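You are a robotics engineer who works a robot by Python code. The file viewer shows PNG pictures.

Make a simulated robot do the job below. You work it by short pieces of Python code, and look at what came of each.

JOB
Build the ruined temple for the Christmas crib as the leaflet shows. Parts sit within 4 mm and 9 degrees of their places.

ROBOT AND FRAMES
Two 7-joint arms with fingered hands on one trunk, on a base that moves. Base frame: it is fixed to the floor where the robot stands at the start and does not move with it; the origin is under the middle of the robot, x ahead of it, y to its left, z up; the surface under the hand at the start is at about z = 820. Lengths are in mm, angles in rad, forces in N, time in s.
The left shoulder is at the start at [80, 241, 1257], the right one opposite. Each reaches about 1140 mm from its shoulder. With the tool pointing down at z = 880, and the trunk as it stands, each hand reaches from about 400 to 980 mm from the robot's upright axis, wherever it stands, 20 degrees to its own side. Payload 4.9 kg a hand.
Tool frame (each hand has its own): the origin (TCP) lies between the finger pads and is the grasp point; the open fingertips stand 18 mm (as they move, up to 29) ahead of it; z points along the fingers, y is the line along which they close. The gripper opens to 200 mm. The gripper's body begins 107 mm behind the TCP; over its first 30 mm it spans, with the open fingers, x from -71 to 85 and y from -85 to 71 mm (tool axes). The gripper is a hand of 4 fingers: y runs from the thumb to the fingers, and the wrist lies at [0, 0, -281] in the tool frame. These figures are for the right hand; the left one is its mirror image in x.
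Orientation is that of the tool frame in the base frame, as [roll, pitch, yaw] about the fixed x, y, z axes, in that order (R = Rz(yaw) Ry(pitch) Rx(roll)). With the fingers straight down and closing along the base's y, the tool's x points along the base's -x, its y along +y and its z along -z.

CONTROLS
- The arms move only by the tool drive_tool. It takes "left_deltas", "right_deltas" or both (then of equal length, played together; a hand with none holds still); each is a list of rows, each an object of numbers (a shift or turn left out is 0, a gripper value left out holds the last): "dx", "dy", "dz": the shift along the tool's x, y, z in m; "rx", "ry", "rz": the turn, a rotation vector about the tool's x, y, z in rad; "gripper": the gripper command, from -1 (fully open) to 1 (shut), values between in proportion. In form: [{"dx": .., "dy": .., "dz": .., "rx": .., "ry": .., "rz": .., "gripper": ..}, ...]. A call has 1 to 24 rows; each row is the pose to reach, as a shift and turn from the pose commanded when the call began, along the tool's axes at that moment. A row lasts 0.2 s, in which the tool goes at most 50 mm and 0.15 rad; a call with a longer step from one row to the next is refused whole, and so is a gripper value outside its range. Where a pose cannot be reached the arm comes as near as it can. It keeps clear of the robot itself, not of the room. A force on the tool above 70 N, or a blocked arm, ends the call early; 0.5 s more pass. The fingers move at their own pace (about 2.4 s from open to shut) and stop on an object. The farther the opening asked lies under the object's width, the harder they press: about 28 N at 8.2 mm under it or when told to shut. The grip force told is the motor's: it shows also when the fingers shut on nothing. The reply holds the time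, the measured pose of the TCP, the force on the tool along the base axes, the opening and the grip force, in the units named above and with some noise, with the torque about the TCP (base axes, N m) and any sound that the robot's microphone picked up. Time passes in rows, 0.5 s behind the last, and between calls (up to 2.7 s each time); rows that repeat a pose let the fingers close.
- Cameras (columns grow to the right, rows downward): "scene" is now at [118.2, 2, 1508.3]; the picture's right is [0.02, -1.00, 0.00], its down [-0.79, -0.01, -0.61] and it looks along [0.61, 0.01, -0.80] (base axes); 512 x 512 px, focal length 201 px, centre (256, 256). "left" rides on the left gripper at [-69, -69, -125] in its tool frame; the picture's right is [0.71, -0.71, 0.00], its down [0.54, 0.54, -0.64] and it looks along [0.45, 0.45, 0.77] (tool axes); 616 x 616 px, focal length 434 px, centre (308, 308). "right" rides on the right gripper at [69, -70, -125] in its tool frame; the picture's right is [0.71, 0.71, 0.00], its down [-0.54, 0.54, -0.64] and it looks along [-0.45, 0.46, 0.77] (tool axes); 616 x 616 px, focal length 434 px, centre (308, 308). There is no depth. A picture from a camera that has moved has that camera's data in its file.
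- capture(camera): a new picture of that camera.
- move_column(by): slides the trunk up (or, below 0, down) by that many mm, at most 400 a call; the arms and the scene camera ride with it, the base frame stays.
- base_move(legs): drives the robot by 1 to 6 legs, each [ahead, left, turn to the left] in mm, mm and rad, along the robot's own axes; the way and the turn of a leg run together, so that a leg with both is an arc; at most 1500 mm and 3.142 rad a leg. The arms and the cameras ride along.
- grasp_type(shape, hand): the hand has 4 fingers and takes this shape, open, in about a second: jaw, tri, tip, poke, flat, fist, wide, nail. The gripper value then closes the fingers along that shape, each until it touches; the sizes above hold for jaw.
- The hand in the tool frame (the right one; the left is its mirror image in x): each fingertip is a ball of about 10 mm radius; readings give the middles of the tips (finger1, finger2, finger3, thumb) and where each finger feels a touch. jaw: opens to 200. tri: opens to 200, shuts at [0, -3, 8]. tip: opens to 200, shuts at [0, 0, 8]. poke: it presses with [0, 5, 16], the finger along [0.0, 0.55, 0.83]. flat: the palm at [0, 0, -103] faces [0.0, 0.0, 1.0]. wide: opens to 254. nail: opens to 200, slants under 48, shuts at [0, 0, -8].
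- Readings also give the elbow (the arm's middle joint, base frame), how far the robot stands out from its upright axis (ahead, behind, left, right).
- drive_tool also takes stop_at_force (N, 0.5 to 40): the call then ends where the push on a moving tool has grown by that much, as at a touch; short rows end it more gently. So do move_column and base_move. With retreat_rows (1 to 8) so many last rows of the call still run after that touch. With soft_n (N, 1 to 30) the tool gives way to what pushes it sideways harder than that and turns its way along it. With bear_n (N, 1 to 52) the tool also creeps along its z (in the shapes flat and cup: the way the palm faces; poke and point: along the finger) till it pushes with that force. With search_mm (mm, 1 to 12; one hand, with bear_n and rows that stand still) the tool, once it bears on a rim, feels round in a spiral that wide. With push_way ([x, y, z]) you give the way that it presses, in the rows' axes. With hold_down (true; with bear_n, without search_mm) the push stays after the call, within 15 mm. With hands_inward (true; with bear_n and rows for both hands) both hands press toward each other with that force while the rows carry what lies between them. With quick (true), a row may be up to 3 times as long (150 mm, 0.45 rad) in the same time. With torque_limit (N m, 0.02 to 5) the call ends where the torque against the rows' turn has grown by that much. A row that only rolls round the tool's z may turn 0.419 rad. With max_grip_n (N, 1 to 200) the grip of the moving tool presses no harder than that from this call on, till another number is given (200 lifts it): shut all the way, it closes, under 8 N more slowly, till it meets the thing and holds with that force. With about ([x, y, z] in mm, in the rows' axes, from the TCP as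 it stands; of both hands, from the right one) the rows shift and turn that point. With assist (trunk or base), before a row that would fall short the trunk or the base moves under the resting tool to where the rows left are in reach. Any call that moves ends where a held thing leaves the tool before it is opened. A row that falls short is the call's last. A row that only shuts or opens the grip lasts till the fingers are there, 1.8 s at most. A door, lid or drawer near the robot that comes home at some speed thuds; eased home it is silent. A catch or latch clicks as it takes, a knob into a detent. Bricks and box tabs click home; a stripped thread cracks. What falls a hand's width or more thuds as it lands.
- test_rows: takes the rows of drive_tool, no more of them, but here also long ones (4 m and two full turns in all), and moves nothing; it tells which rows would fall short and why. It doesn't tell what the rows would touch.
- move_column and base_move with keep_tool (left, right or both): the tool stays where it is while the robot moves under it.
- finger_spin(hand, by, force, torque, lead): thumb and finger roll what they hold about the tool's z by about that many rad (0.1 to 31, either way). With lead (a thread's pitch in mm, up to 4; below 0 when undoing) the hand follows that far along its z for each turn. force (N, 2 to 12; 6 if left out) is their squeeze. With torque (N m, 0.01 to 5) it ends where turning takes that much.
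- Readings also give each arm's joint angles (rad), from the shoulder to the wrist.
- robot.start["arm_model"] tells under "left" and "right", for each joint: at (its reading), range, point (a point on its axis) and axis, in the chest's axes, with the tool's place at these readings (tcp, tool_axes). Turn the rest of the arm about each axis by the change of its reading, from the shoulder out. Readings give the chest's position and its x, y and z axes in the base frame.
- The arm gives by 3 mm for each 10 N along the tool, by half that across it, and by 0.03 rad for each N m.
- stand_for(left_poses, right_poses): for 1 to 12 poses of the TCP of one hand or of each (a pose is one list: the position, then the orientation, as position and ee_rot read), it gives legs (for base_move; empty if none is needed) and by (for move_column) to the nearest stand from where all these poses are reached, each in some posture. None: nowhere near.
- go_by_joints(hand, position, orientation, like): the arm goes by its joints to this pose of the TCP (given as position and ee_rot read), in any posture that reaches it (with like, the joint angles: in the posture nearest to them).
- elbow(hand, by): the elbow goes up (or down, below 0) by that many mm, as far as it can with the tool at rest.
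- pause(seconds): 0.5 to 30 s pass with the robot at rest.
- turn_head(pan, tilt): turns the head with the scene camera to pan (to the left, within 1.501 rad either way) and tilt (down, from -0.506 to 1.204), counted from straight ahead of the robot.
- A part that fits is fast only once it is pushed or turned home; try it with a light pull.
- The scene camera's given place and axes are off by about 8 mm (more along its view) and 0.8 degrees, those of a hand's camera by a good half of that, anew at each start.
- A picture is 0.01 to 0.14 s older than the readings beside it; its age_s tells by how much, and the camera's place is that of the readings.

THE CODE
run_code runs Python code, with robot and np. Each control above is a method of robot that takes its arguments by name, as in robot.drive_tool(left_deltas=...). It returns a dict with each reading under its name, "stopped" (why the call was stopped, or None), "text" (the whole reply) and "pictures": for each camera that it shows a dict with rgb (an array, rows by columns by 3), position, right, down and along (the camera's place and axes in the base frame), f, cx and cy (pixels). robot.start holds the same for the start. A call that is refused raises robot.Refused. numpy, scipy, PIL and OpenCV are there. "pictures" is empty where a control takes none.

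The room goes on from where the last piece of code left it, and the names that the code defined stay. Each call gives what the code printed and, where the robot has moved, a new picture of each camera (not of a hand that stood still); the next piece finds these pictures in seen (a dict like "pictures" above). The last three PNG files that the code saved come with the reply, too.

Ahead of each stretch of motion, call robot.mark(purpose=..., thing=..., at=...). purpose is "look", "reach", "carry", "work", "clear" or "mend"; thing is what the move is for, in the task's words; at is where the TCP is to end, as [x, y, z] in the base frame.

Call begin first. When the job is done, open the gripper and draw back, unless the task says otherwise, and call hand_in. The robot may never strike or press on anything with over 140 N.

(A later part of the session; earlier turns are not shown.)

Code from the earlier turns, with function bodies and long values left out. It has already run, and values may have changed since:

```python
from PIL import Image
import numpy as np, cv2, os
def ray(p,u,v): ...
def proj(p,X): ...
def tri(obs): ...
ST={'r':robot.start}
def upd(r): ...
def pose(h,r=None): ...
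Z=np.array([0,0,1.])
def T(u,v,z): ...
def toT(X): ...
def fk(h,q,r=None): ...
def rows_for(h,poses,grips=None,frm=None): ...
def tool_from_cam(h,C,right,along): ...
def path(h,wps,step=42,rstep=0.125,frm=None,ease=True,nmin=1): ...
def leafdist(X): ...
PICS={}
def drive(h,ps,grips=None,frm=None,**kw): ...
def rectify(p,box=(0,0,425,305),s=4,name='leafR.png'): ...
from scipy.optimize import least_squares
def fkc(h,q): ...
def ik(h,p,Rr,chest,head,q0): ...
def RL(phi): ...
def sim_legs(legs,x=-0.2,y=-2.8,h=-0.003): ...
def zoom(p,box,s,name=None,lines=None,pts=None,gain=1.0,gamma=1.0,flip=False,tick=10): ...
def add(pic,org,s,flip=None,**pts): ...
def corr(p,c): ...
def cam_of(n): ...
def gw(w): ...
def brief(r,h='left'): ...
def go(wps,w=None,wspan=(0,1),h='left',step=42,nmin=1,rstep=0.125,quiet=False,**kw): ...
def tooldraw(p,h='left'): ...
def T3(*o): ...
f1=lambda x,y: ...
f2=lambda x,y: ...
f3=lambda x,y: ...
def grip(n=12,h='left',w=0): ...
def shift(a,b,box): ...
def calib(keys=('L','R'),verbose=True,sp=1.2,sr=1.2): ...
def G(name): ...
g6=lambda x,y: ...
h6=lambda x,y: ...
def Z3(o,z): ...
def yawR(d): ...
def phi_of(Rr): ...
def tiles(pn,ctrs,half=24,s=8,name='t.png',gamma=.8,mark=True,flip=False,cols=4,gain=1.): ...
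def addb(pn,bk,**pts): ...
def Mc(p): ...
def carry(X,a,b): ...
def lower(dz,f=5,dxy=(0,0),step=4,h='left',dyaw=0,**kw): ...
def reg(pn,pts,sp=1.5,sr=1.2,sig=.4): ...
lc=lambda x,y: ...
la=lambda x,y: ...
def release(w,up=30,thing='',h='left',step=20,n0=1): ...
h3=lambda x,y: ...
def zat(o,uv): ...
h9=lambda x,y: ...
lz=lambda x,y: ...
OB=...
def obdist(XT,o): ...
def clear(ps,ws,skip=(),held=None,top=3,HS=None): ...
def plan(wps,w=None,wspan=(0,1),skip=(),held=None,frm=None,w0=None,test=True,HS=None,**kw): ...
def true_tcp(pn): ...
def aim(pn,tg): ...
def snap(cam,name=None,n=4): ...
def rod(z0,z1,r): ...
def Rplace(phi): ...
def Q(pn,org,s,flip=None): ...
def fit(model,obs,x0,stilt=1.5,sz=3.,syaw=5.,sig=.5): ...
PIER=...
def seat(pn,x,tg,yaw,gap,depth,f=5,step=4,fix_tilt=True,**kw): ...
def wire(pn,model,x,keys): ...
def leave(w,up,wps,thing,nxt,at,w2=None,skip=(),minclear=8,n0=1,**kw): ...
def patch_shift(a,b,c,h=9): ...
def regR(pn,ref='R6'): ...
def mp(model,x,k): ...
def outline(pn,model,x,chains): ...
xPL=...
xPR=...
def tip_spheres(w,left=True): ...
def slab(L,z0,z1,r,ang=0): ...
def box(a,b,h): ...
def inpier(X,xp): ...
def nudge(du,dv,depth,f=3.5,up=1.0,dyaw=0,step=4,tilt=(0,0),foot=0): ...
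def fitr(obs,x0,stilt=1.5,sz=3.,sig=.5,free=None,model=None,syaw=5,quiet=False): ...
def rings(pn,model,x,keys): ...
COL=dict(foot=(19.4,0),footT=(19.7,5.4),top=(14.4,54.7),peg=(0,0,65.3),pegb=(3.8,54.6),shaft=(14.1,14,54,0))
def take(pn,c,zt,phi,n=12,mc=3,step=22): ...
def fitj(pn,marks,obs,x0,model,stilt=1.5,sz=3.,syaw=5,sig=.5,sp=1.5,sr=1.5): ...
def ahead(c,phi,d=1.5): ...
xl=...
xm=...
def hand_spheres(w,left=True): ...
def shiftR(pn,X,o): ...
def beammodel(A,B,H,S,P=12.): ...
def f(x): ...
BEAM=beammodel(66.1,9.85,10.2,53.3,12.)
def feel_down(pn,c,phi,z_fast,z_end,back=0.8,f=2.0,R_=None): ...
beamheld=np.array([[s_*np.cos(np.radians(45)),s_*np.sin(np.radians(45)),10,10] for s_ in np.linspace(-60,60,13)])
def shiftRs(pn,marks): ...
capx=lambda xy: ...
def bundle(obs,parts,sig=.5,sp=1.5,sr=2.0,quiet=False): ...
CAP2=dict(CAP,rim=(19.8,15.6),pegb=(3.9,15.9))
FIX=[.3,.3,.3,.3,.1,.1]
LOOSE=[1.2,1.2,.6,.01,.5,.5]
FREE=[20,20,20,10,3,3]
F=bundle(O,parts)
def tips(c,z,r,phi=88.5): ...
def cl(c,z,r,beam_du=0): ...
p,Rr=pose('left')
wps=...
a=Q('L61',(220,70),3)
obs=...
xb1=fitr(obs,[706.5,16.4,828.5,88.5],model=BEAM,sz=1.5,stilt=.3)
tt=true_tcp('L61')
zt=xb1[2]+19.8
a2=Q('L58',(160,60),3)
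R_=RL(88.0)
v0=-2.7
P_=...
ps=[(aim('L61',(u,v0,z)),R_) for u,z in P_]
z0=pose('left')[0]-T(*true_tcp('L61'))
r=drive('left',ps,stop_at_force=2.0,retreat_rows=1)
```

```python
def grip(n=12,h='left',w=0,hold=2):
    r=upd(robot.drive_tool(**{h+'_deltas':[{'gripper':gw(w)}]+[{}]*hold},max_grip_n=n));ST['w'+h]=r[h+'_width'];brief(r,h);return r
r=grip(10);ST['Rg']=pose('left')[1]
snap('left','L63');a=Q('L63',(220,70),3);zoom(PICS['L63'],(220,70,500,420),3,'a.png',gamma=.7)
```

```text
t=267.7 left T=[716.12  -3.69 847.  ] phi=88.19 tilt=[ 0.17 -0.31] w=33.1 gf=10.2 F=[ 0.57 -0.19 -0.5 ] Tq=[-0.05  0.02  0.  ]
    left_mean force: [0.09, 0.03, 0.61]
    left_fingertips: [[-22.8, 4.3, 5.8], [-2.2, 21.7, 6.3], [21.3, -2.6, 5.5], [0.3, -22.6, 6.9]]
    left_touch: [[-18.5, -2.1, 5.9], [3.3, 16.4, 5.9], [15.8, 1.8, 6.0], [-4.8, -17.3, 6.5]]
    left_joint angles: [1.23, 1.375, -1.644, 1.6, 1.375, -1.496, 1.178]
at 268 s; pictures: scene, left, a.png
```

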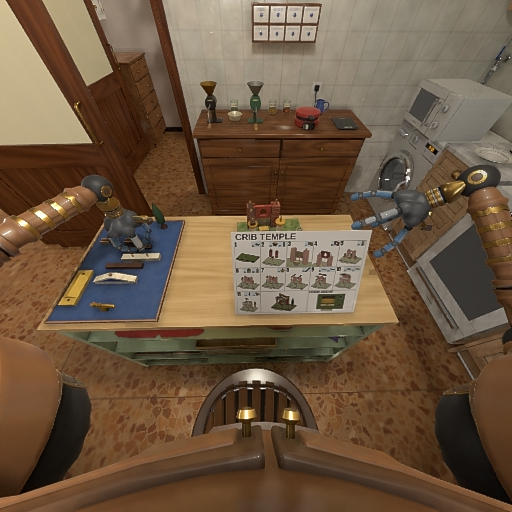

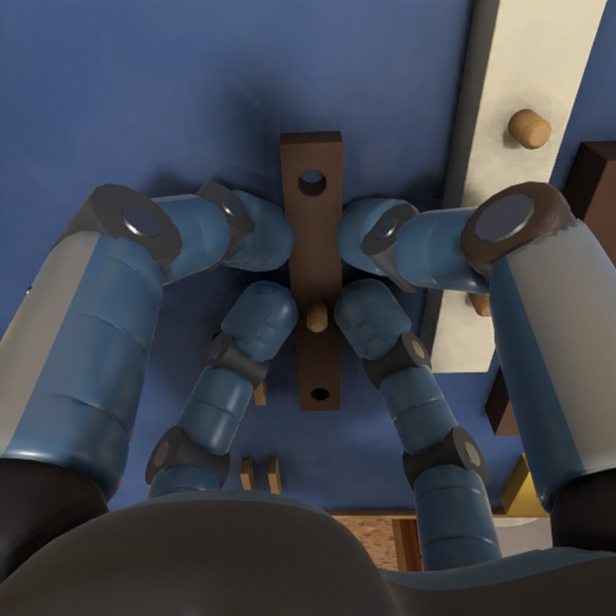

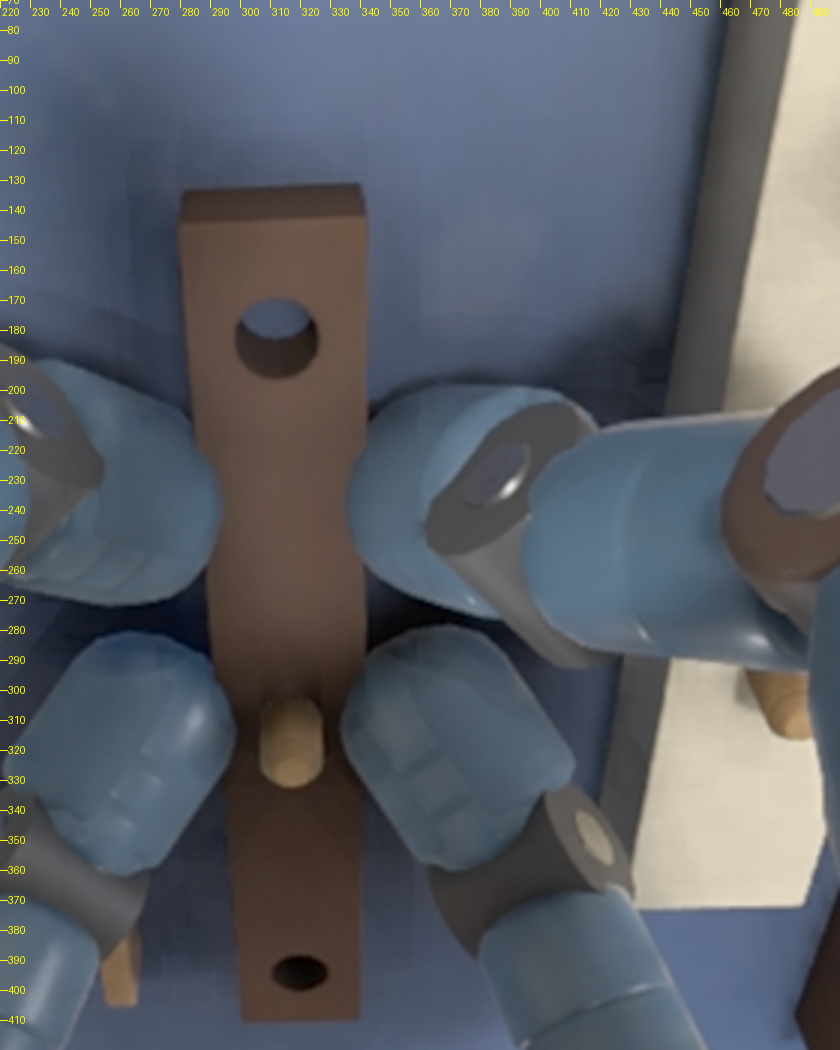

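```python
obs=[('bNR',a(183,191)),('bNL',a(360,183)),('tNR',a(179,224)),('tNL',a(368,215)),('hN',a(277,338)),('tFR',a(242,1022)),('tFL',a(360,1020)),('hF',a(300,973))]
xg=fitr(obs,[716,15,829,90],model=BEAM,sz=1.5,stilt=2);tt=true_tcp('L63');print(tt)
def hover_pose(xg,tt,tg,yaw,zb):
    """TCP pose that puts the held part (pose xg when the TCP was at tt) level at tg, with its underside at zb"""
    dR=yawR(yaw-xg[3]);q=np.r_[tg[0],tg[1],zb]+dR.apply(tt-xg[:3]);return T(*q),dR*pose('left')[1]
OB.pop('beam1',None)
q,R2=hover_pose(xg,tt,(784.5,-601.9),5.0,1003);print(toT(q),phi_of(R2))
p,Rr=pose('left');bh=beamheld+np.array([12.5,12.5,0,0])
first=[(p+Z*6,Rr),(p+Z*14,Rr),(p+Z*28,Rr)]
wps=[(p+Z*60+T(0,-8,0),Rplace(87)),(T(730,-170,1010),Rplace(58)),(T(758,-400,1046),Rplace(20)),(q+T(-2,32,24),R2),(q,R2)]
d=plan(wps,held=bh,step=46,frm=first[-1],skip=('tray',));assert d>5
ps=first+path('left',wps,frm=first[-1],step=46)[0];t=robot.test_rows(left_deltas=rows_for('left',ps))['text'];print(len(ps),t[:30]);assert len(ps)<=24 and 'every row' in t
robot.mark(purpose='carry',thing='side beam',at=(q-Z*37).tolist())
r=drive('left',ps);brief(r)
snap('right','R64');print(regR('R64'));snap('left','L64')
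zoom(PICS['L64'],(0,0,616,420),2,'a.png',gamma=.7,tick=20)
zoom(PICS['L64'],(260,30,380,210),6,'c.png',gamma=.7)
zoom(PICS['R64'],(225,295,375,365),8,'b.png',flip=True,gamma=.6)
```

```text
fit [717.37  12.68 830.88  90.42  -1.    -0.56] +- [0.12 0.3  0.5  0.08 0.62 0.28] res [-0.2  0.4  0.5  0.4 -0.2 -0.3 -0.1 -0.1  0.  -0.3  0.2  0.4  0.  -0.1 -0.2 -0.5]
[716.6   -3.52 847.14]
[ 768.3  -602.43 1019.26] 2.774322418020893
clearance [('PRpeg', (7.9, 15)), ('CMpeg', (8.5, 15)), ('CM', (31.2, 15))] rows 16
19 every row is in reach
left fin
t=272.8 left T=[ 769.17 -601.77 1019.2 ] phi=2.93 tilt=[-0.19  0.01] w=31.2 gf=10.3 F=[ 0.25 -0.82 -0.5 ] Tq=[ 0.01 -0.03  0.  ]
    left_fingertips: [[-20.7, 2.2, 4.8], [-2.1, 20.9, 5.8], [21.2, -2.5, 5.7], [0.1, -20.7, 5.9]]
    left_touch: [[-17.2, -1.8, 9.8], [1.7, 15.4, 5.4], [17.6, 2.9, 7.7], [-3.7, -17.2, 5.5]]
    left_joint angles: [0.185, 1.593, -1.494, 1.316, 1.574, -1.649, 0.436]
('side shift', array([-0.04,  0.12], dtype=float32), array([0.32, 0.25], dtype=float32), 6)
at 273 s; pictures: scene, left, a.png, c.png, b.png
```

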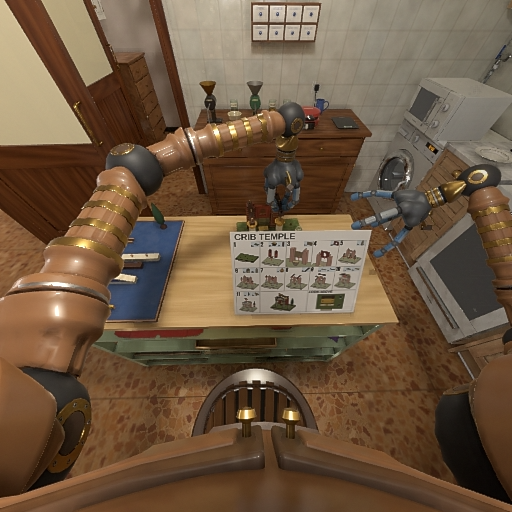

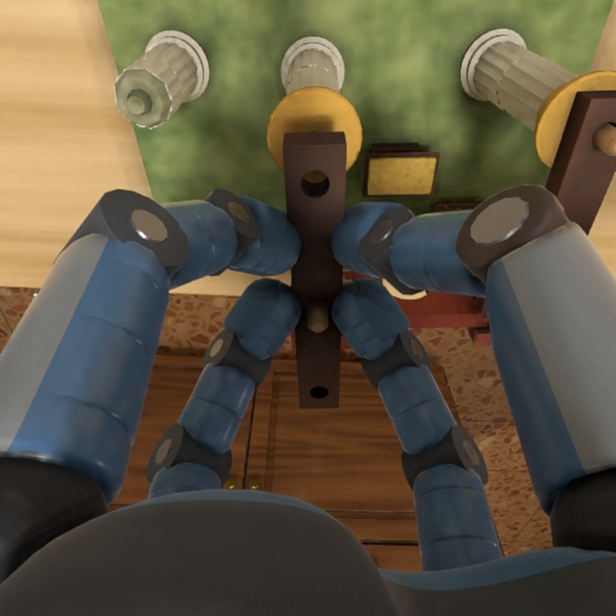

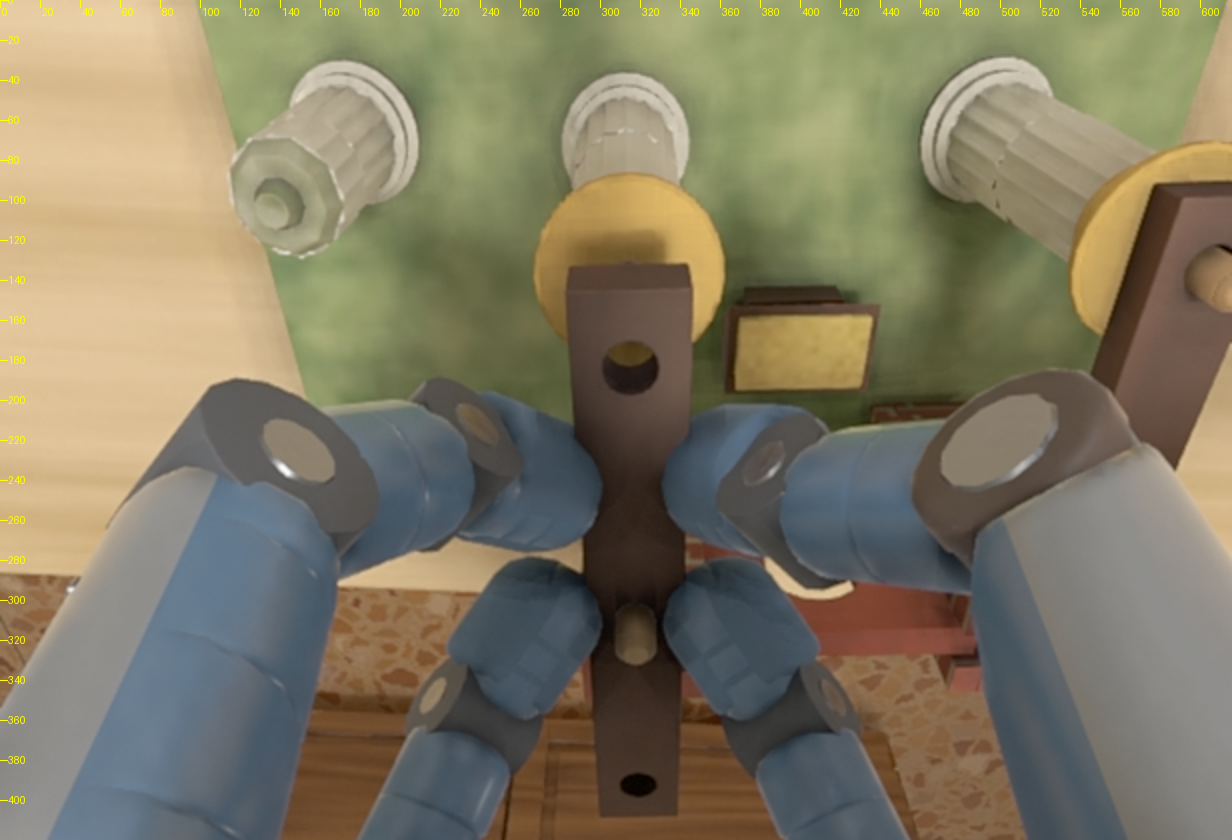

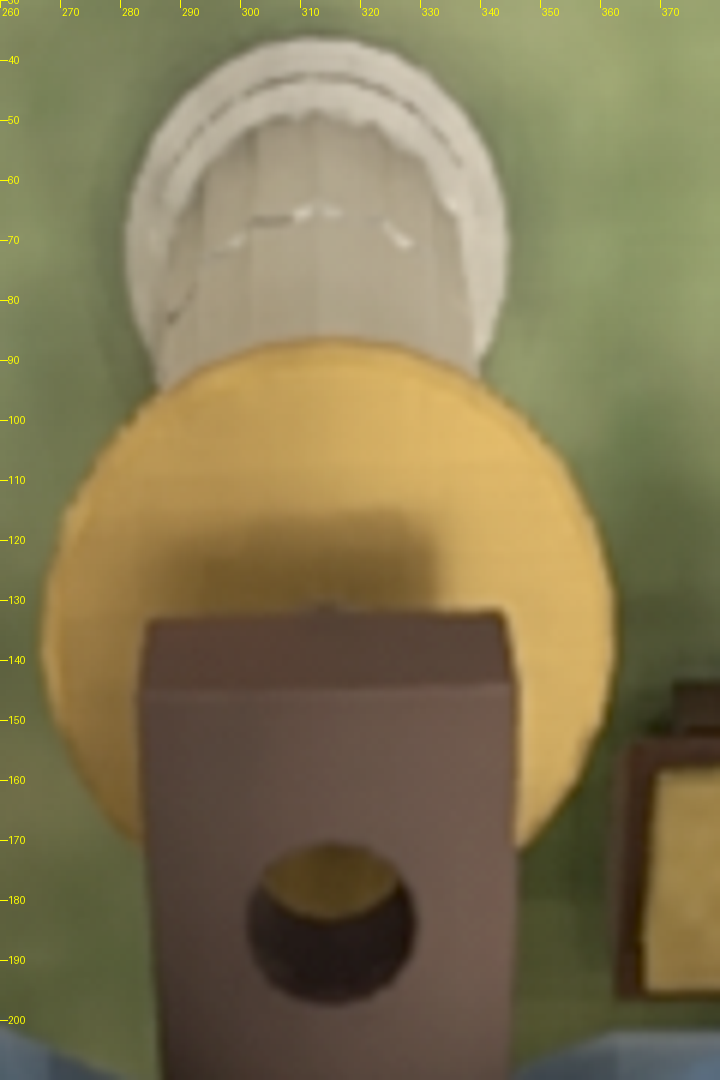

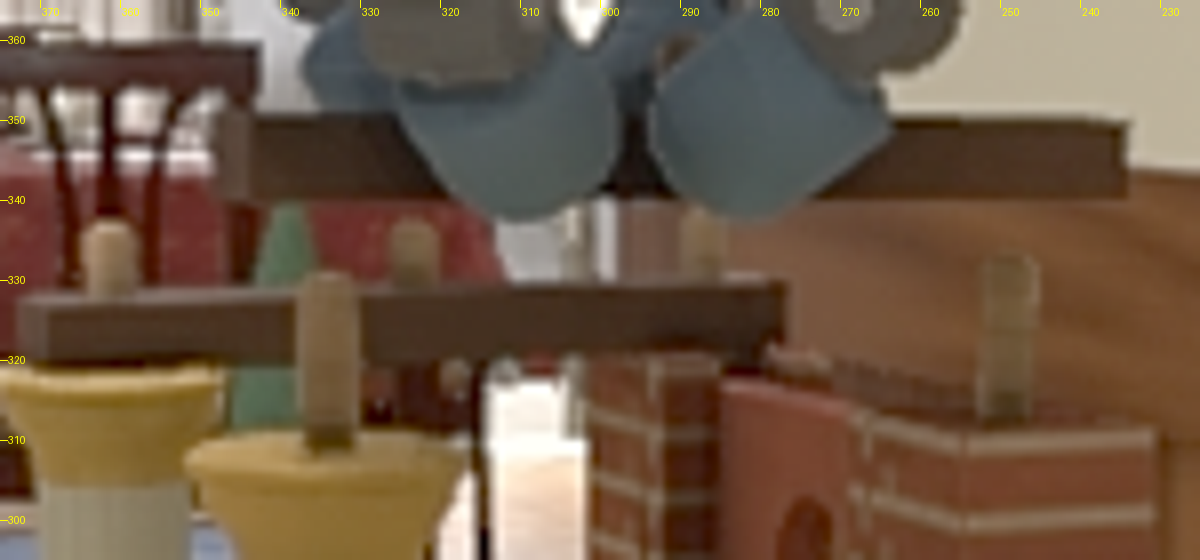

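```python
c=Q('L64',(260,30),6);a=Q('L64',(0,0),2);e=Q('R64',(225,295),8,(1200,560))
xr=np.array([731.8,-688.9,844.7,0,0,0])
parts=dict(beam=(BEAM,[785,-602,1003,5,0,0],FREE),capL=(CAP2,F['capL'],[.6,.6,.4,.01,.2,.2]),capM=(CAP2,F['capM'],LOOSE),colL=(COL,xl,FIX),colM=(COL,xm,FIX),colR=(COL,xr,FIX),PR=(PIER,xPR,[.6,.6,.3,.3,.3,.3]))
O=[('beam',k,o) for k,o in [('bNR',c(147,621)),('bNL',c(504,610)),('tNR',c(137,692)),('tNL',c(519,684)),('hN',c(331,924)),('tFR',a(601,816)),('tFL',a(677,815)),('hF',a(638.5,785)),('tFR',e(1129,121)),('bFR',e(1127,198)),('tNL',e(214,112)),('bNR',e(249,199))]]
O+=[('capM','rim',o) for o in(c(41,645),c(617,640),c(328,341),c(140,846),c(520,843),e(186,462))]+[('capM','peg',e(329,272)),('PR','peg',e(1009,255)),('capL','peg',e(108,219))]
O+=[('colM','footT',o) for o in(c(125,250),c(509,245),c(315,42))]+[('colL','footT',o,.8) for o in(a(922,145),a(1005,59),a(955,201))]+[('colR','footT',o,.8) for o in(a(418,145),a(340,62),a(385,200))]+[('capL','rim',o,.8) for o in(a(1071,275),a(1200,143),a(1110,190))]
F2=bundle(O,parts);x=F2['beam']
pg=[np.array(mp(CAP2,F2['capM'],'peg')),np.array(mp(PIER,F2['PR'],'peg'))]
print('holes',np.round(mp(BEAM,x,(-53.3,0,0)) if 0 else mp(BEAM,x,'hN'),1),np.round(mp(BEAM,x,'hF'),1),'pegs',pg,(pg[0]+pg[1])/2,np.degrees(np.arctan2(*(pg[1]-pg[0])[1::-1])),np.linalg.norm(pg[1]-pg[0]),true_tcp('L64'))
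zoom(PICS['L64'],(260,290,520,420),4.6,'a.png',gamma=.6,pts=[proj(G('L64'),T(*mp(PIER,F2['PR'],k))) for k in('tNL','tNR','tLo','tRo','peg')]+[proj(G('L64'),T(*mp(PIER,xPL,k))) for k in('tLo','tRo','tLi','tRi')])
```

```text
beam [ 784.99 -601.84 1001.05    4.43    0.85   -0.08] +- [0.34 0.36 0.42 0.12 0.19 0.6 ]
capL [ 721.94 -496.88  949.8     0.      0.18    0.2 ] +- [0.35 0.38 0.36 0.01 0.2  0.2 ]
capM [ 732.34 -605.88  949.79    0.      0.95    0.47] +- [0.34 0.33 0.41 0.01 0.44 0.49]
PR [ 836.35 -597.37  844.72   94.49    0.17   -0.2 ] +- [0.53 0.59 0.28 0.3  0.24 0.29]
L64 dp [-1.1 -0.3  0.5  1.1 -1.   1.8]
R64 dp [-0.  -0.  -0.   0.8 -1.4 -3.6]
big res: [('capM', 'rim', 'L64', [-1.0]), ('colR', 'footT', 'L64', [-1.0]), ('colR', 'footT', 'L64', [-1.0]), ('capL', 'rim', 'L64', [-1.0])] rms 0.89
holes [ 732. -606. 1012.] [ 838.3 -597.7 1010.5] pegs [array([ 733.01, -605.55,  990.38]), array([ 836.78, -597.89,  991.22])] [ 784.89 -601.72  990.8 ] 4.22078819878566 104.05158701160151 [ 769.62 -602.95 1017.86]
at 273 s; pictures: a.png
```

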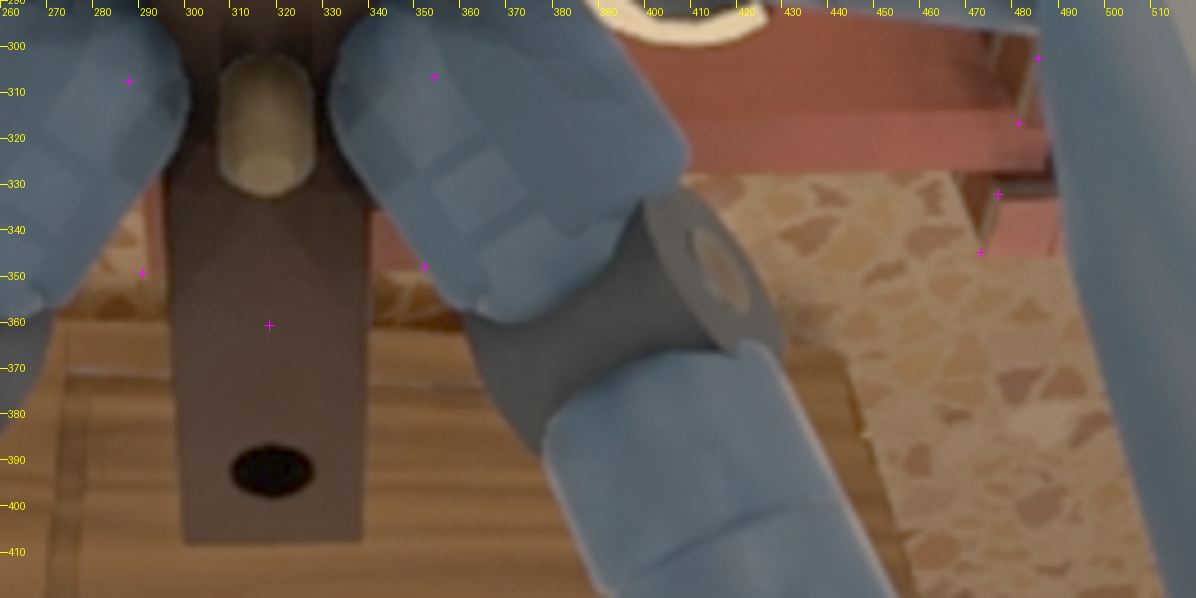

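```python
x=F2['beam'].copy();x[4]=.6;x[5]=0
r=seat('L64',x,(784.7,-601.7),4.3,x[2]-993.5,31,f=4)
snap('right','R65');print(regR('R65'));snap('left','L65')
zoom(PICS['R65'],(225,280,375,350),8,'b.png',flip=True,gamma=.6)
```

```text
shift [-0.47  0.18 -0.16] z start 1019.2
STOPPED: stopped in row 10 (left hand): the force on the tool changed by as much as was asked; the commanded pose now lies on the row's line, as far along as the tool got
t=275.4 left T=[ 767.93 -602.62  983.6 ] phi=2.88 tilt=[0.26 0.07] w=31.8 gf=9.6 F=[0.67 0.41 1.5 ] Tq=[-0.01 -0.04  0.01]
    left_fingertips: [[-20.7, 2.2, 4.8], [-2.1, 20.9, 5.8], [21.2, -2.5, 5.7], [0.1, -20.7, 5.9]]
    left_touch: [[-17.3, -3.4, 9.2], [2.2, 16.1, 6.2], [16.6, 3.2, 9.6], [-3.0, -16.9, 5.6]]
    left_joint angles: [0.19, 1.55, -1.511, 1.33, 1.529, -1.62, 0.443]
    stopped in row 10 (left hand): the force on the tool changed by as much as was asked; the commanded pose now lies on the row's line, as far along as the tool got
sank 35.60000000000002 foot z ~ 965.4479546628817
('side shift', array([0.07, 0.4 ], dtype=float32), array([0.34, 0.18], dtype=float32), 5)
at 275 s; pictures: scene, left, b.png
```

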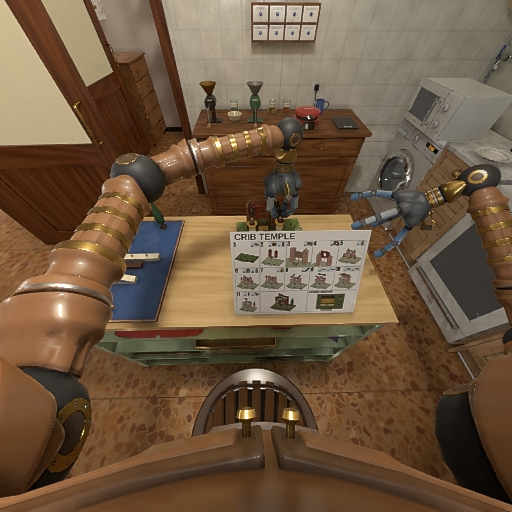

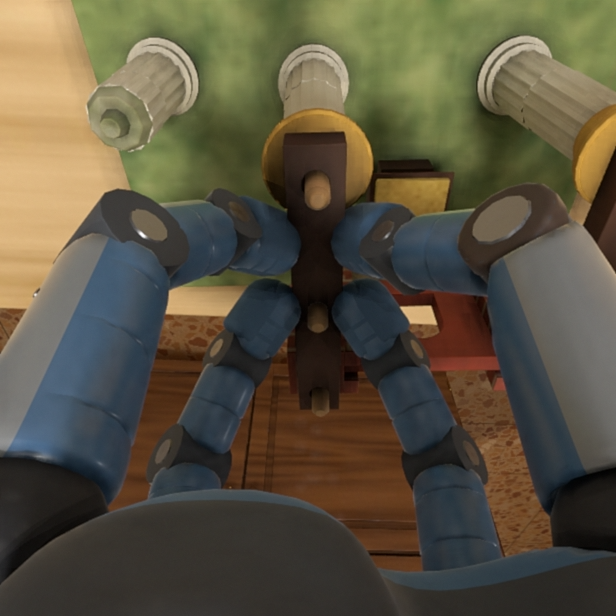

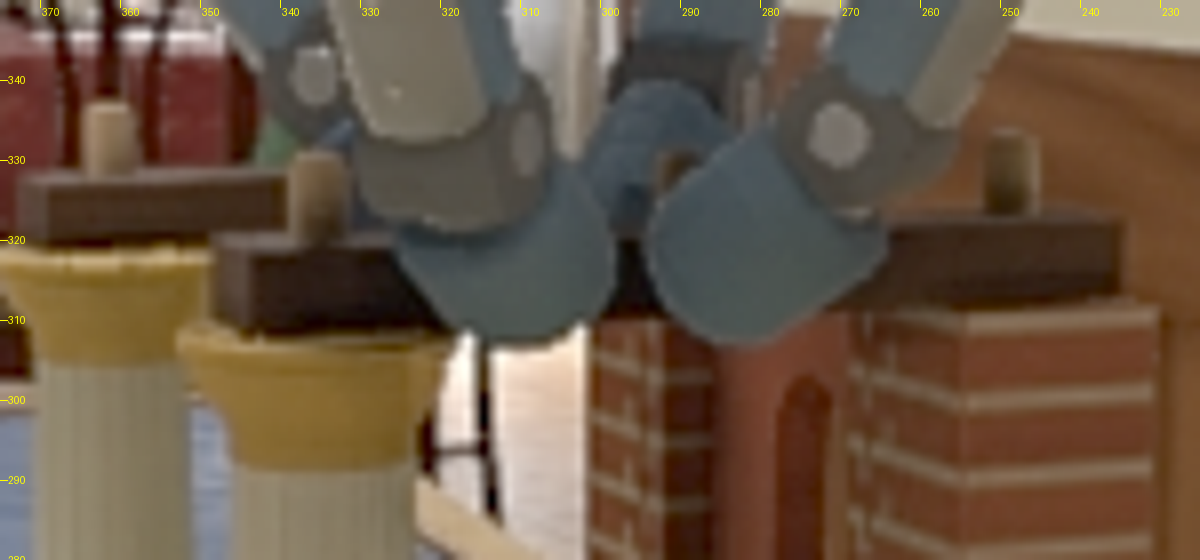

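```python
OB['beamR']=(784.3,-601.7,66,10,4.4,965,976.5,0);OB['beamRpeg']=(784.3,-601.7,4,4,0,976,989,1)
print(PICS['leaf1']['rgb'].shape)
Image.fromarray(PICS['leaf1']['rgb']).resize((1232,1232),Image.BICUBIC).save('a.png')
p,Rr=pose('left')
wps=[(T(765,-480,1040),RL(14)),(T(725,-270,1025),RL(48)),(T(668,-70,945),RL(86)),(T(660,-31,908),RL(90.7)),(T(659.5,-30,890),RL(90.7))]
print(plan([(p+Z*20,Rr),(p+Z*40,Rr)]+wps,w=54,wspan=(.3,.8),w0=40,skip=('beamR','beamRpeg','CM','PR','CMpeg'),step=46))
import os;print(os.listdir('.'))
```

```text
(616, 616, 3)
clearance [('arch', (20.9, 16)), ('back', (23.4, 16)), ('beamLpeg', (29.8, 2))] rows 17
20.9
['now.json', '.link', 'tray.png', 't.png', 'leaf.png', '.new', 'a.png', '.mark', 'c.png', '.shown', 'l0.png', 'printed.txt', 'pics', 'r0.png', 'leafR.png', 'b.png']
at 275 s; pictures: scene, a.png
```

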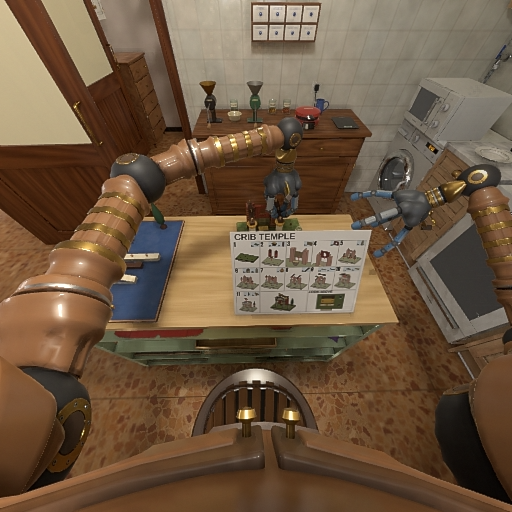

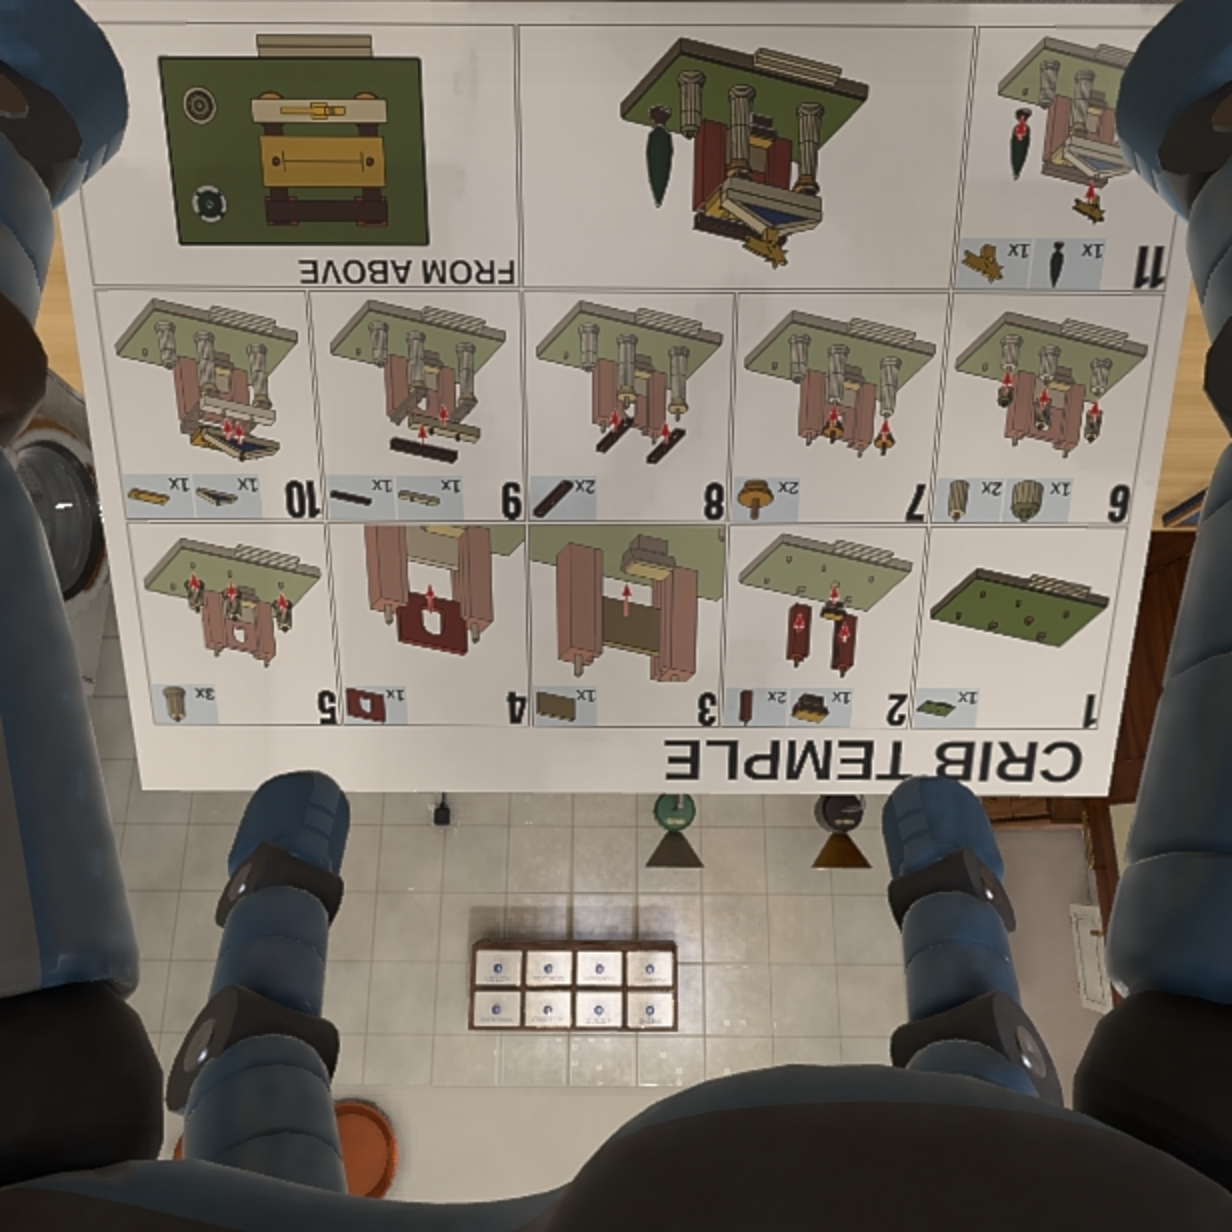

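```python
zoom(PICS['leaf1'],(40,5,600,260),2.4,'c.png',flip=True,tick=0)
r=leave(40,40,wps,'side beam','architrave',(669,-30,852),w2=54,skip=('beamR','beamRpeg','CM','PR','CMpeg'),step=46)
snap('left','L66')
zoom(PICS['L66'],(230,20,470,400),3,'a.png',gamma=.8)
```

```text
clearance [('arch', (20.9, 16)), ('back', (23.4, 16)), ('beamLpeg', (29.8, 2))] rows 17
t=281.4 left T=[661.1  -30.25 892.1 ] phi=90.60 tilt=[0.02 0.11] w=53.8 gf=0.0 F=[-0.38  0.44  0.6 ] Tq=[ 0.03  0.02 -0.03]
    left_fingertips: [[-35.8, -0.1, 7.9], [-0.3, 35.9, 7.9], [36.8, -0.6, 8.0], [0.8, -36.8, 8.2]]
    left_joint angles: [1.319, 1.4, -1.604, 1.826, 1.393, -1.58, 1.344]
at 281 s; pictures: scene, left, c.png, a.png
```

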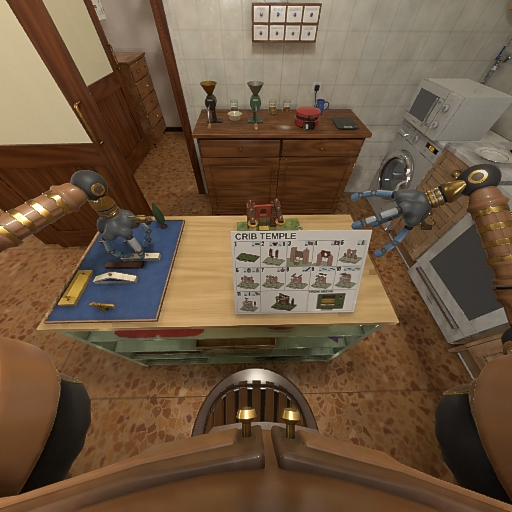

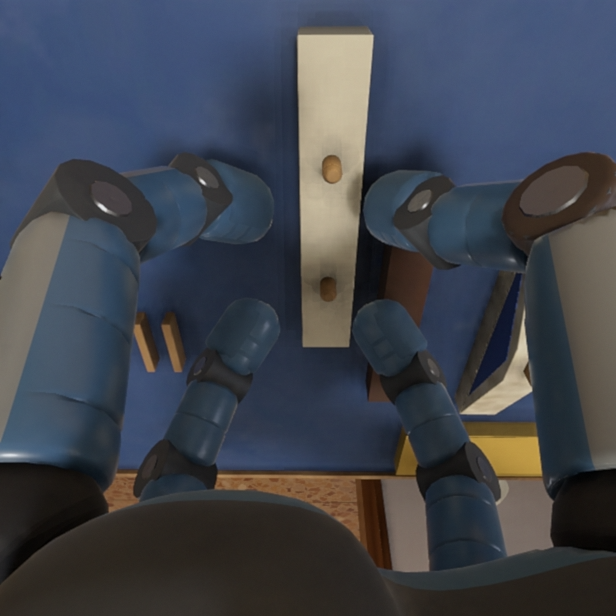

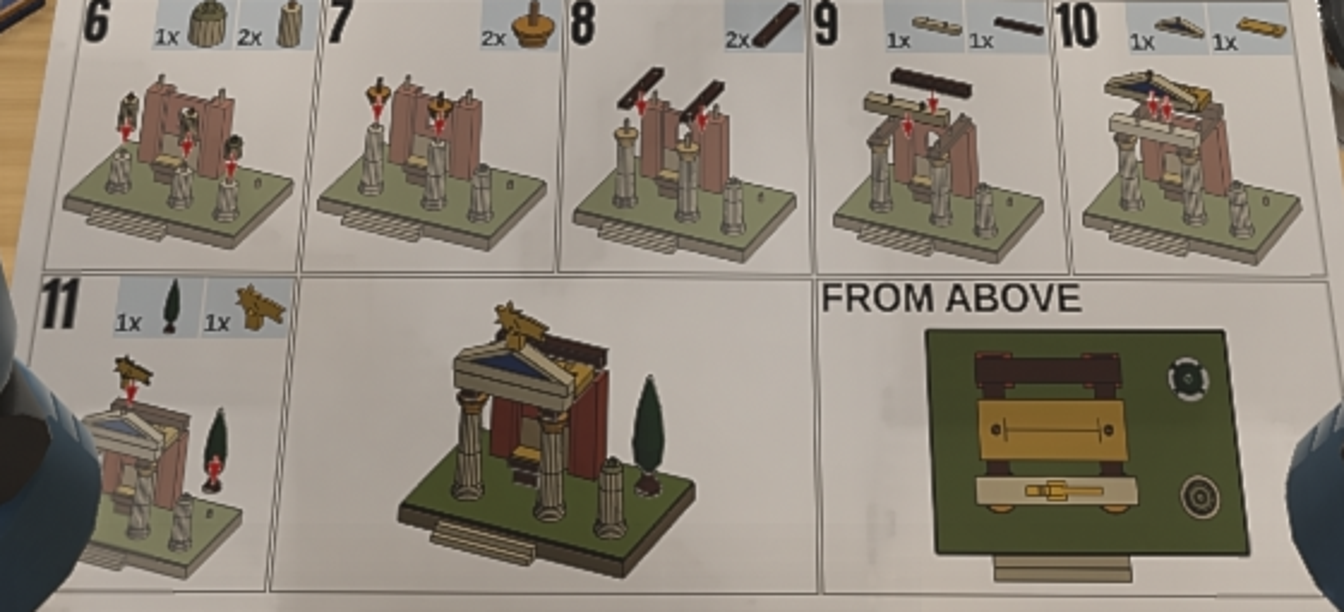

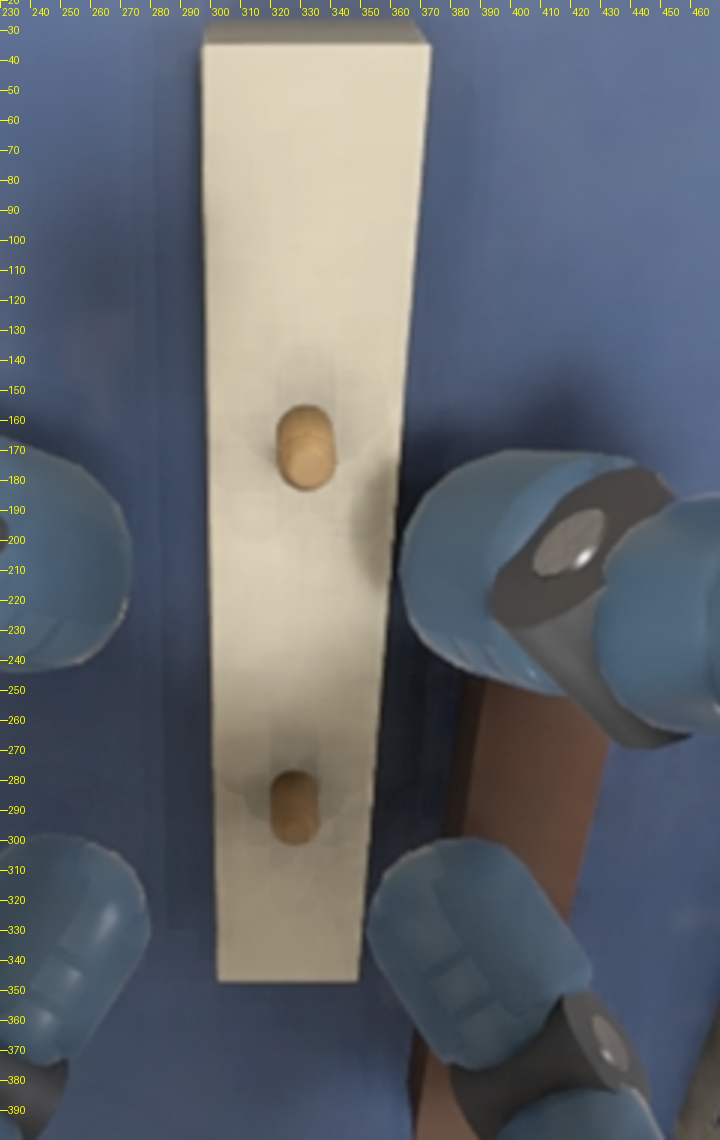

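```python
a=Q('L66',(230,20),3);c=Q('L52',(110,320),3.8);d61=Q('L61',(220,70),3)
obs=[('bNR',a(212,19)),('bNL',a(414,20)),('tNR',a(202,44)),('tNL',a(432,45)),('tFR',a(217,981)),('tFL',a(358,981)),('tFL',c(838,263)),('tFR',c(837,352)),('tNR',c(65,351)),('tFR',d61(582,785)),('tFL',d61(739,780))]
def f(x):
    m=box(*x[4:7]);res=[]
    for k,o in obs:
        X=np.array(mp(m,np.r_[x[:4],0,0],k))+{'L52':x[7:10],'L61':x[10:13],'L66':0}[o[0]]
        res+=list((proj(G(o[0]),T(*X))-o[1:])/.5)
    return np.r_[res,(x[2]-828.7)/.7,x[7:13]/1.5]
s=least_squares(f,[656,-30,828.5,90.7,75,13,20,0,0,0,0,0,0]);print(s.x,np.sqrt(np.diag(np.linalg.inv(s.jac.T@s.jac))),(s.fun*.5).round(1))
xa=np.r_[s.x[:4],0,0];zt=s.x[2]+s.x[6]
print('pegs',Z3(a(305,405),zt),Z3(a(295,770),zt),Z3(a(306,468),zt+12),Z3(a(295,828),zt+12))
print('back',Z3(a(464,683),828.7),Z3(a(441,825),828.7),Z3(a(487,690),844.7),Z3(a(463,830),844.7),Z3(a(607,745),844.7),Z3(a(570,915),844.7),'tcp',true_tcp('L66'))
```

```text
[655.41 -30.16 828.52  90.63  74.7   12.87  20.03  -0.5   -0.33   0.75   0.48   0.56  -1.53] [0.11 0.39 0.64 0.08 0.33 0.09 0.77 1.1  0.65 0.58 0.47 0.91 0.98] [-1.1  0.3  0.1 -0.2  0.9  0.2 -0.  -0.3  0.5 -0.  -0.5  0.1  0.2  0.5 -0.3 -0.2  0.1 -0.3 -0.6 -0.1  0.6  0.2 -0.1 -0.2 -0.1  0.2  0.2  0.2 -0.5]
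pegs [655.97 -63.73 848.55] [655.03  -3.88 848.55] [656.1  -60.05 860.55] [655.28  -1.29 860.55]
back [625.47  -8.45 828.7 ] [626.02  22.66 828.7 ] [624.93 -17.11 844.7 ] [625.32  11.22 844.7 ] [603.9   -6.82 844.7 ] [603.47  30.65 844.7 ] tcp [661.35 -30.89 891.84]
at 281 s; pictures: none, as the robot has not moved
```

```python
ARC=box(74.8,12.9,20.0);ARC.update(pN=(-30,0,32),pF=(30,0,32),hN=(-55,0,0),hF=(55,0,0))
R_=RL(90.6);v0=-30.2
P_=[(660.3,887),(659.2,882),(658.9,877),(658.9,872),(658.9,867),(658.9,863),(661,862.2),(665,862.2),(669,862.2),(672.5,862.2),(674.1,862.2),(671.5,861.8),(669,860),(668.9,856),(668.9,851.5)]
ps=[(aim('L66',(u,v0,z)),R_) for u,z in P_]
z0=pose('left')[0]-T(*true_tcp('L66'))
r=drive('left',ps,stop_at_force=2.5);brief(r);print('true',toT(pose('left')[0]-z0))
snap('left','L67');zoom(PICS['L67'],(230,20,470,420),3,'a.png',gamma=.8)
```

```text
t=284.8 left T=[669.26 -29.53 849.7 ] phi=90.65 tilt=[ 0.02 -0.39] w=53.8 gf=0.1 F=[-0.7   0.13  0.3 ] Tq=[0.   0.03 0.02]
    left_fingertips: [[-35.8, -0.1, 7.9], [-0.3, 35.9, 7.9], [36.8, -0.6, 8.0], [0.8, -36.8, 8.2]]
    left_joint angles: [1.304, 1.354, -1.646, 1.775, 1.347, -1.538, 1.318]
true [669.51 -30.17 849.44]
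at 285 s; pictures: scene, left, a.png
```

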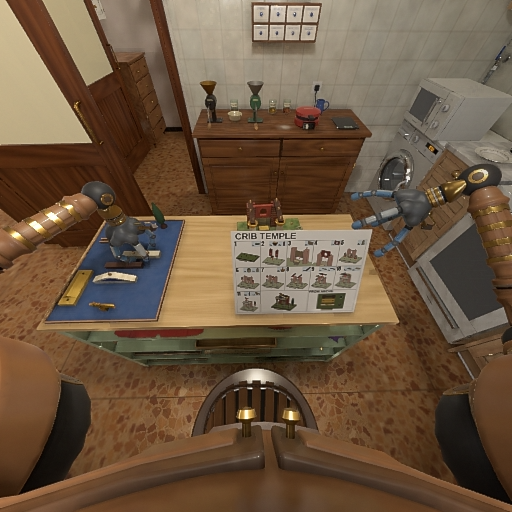

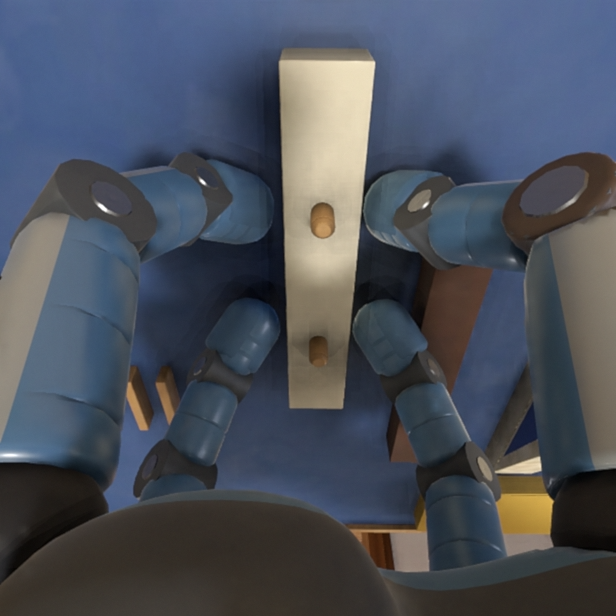

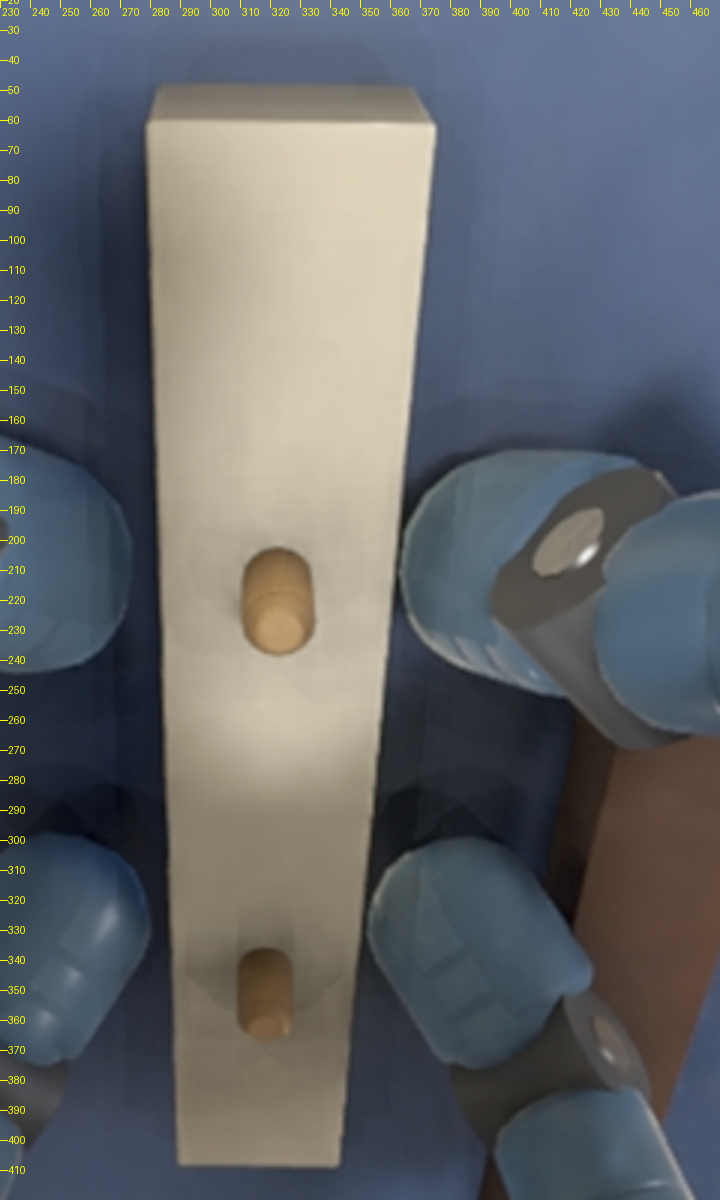

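```python
r=grip(11);ST['Rg']=pose('left')[1]
snap('left','L68');zoom(PICS['L68'],(230,20,470,420),3,'a.png',gamma=.8)
```

```text
t=286.3 left T=[669.26 -29.53 849.9 ] phi=90.65 tilt=[ 0.02 -0.39] w=40.6 gf=11.9 F=[-0.38  0.13 -0.3 ] Tq=[-0.01 -0.03  0.  ]
    left_mean force: [-0.18, -0.03, 0.27]
    left_fingertips: [[-25.3, 4.0, 6.1], [-3.0, 24.7, 5.8], [25.1, -4.2, 7.2], [-0.3, -28.1, 5.3]]
    left_touch: [[-19.9, -0.5, 5.1], [1.6, 19.6, 6.0], [20.3, 1.9, 7.0], [-4.9, -22.6, 5.7]]
    left_joint angles: [1.304, 1.354, -1.646, 1.775, 1.347, -1.538, 1.318]
at 286 s; pictures: scene, left, a.png
```

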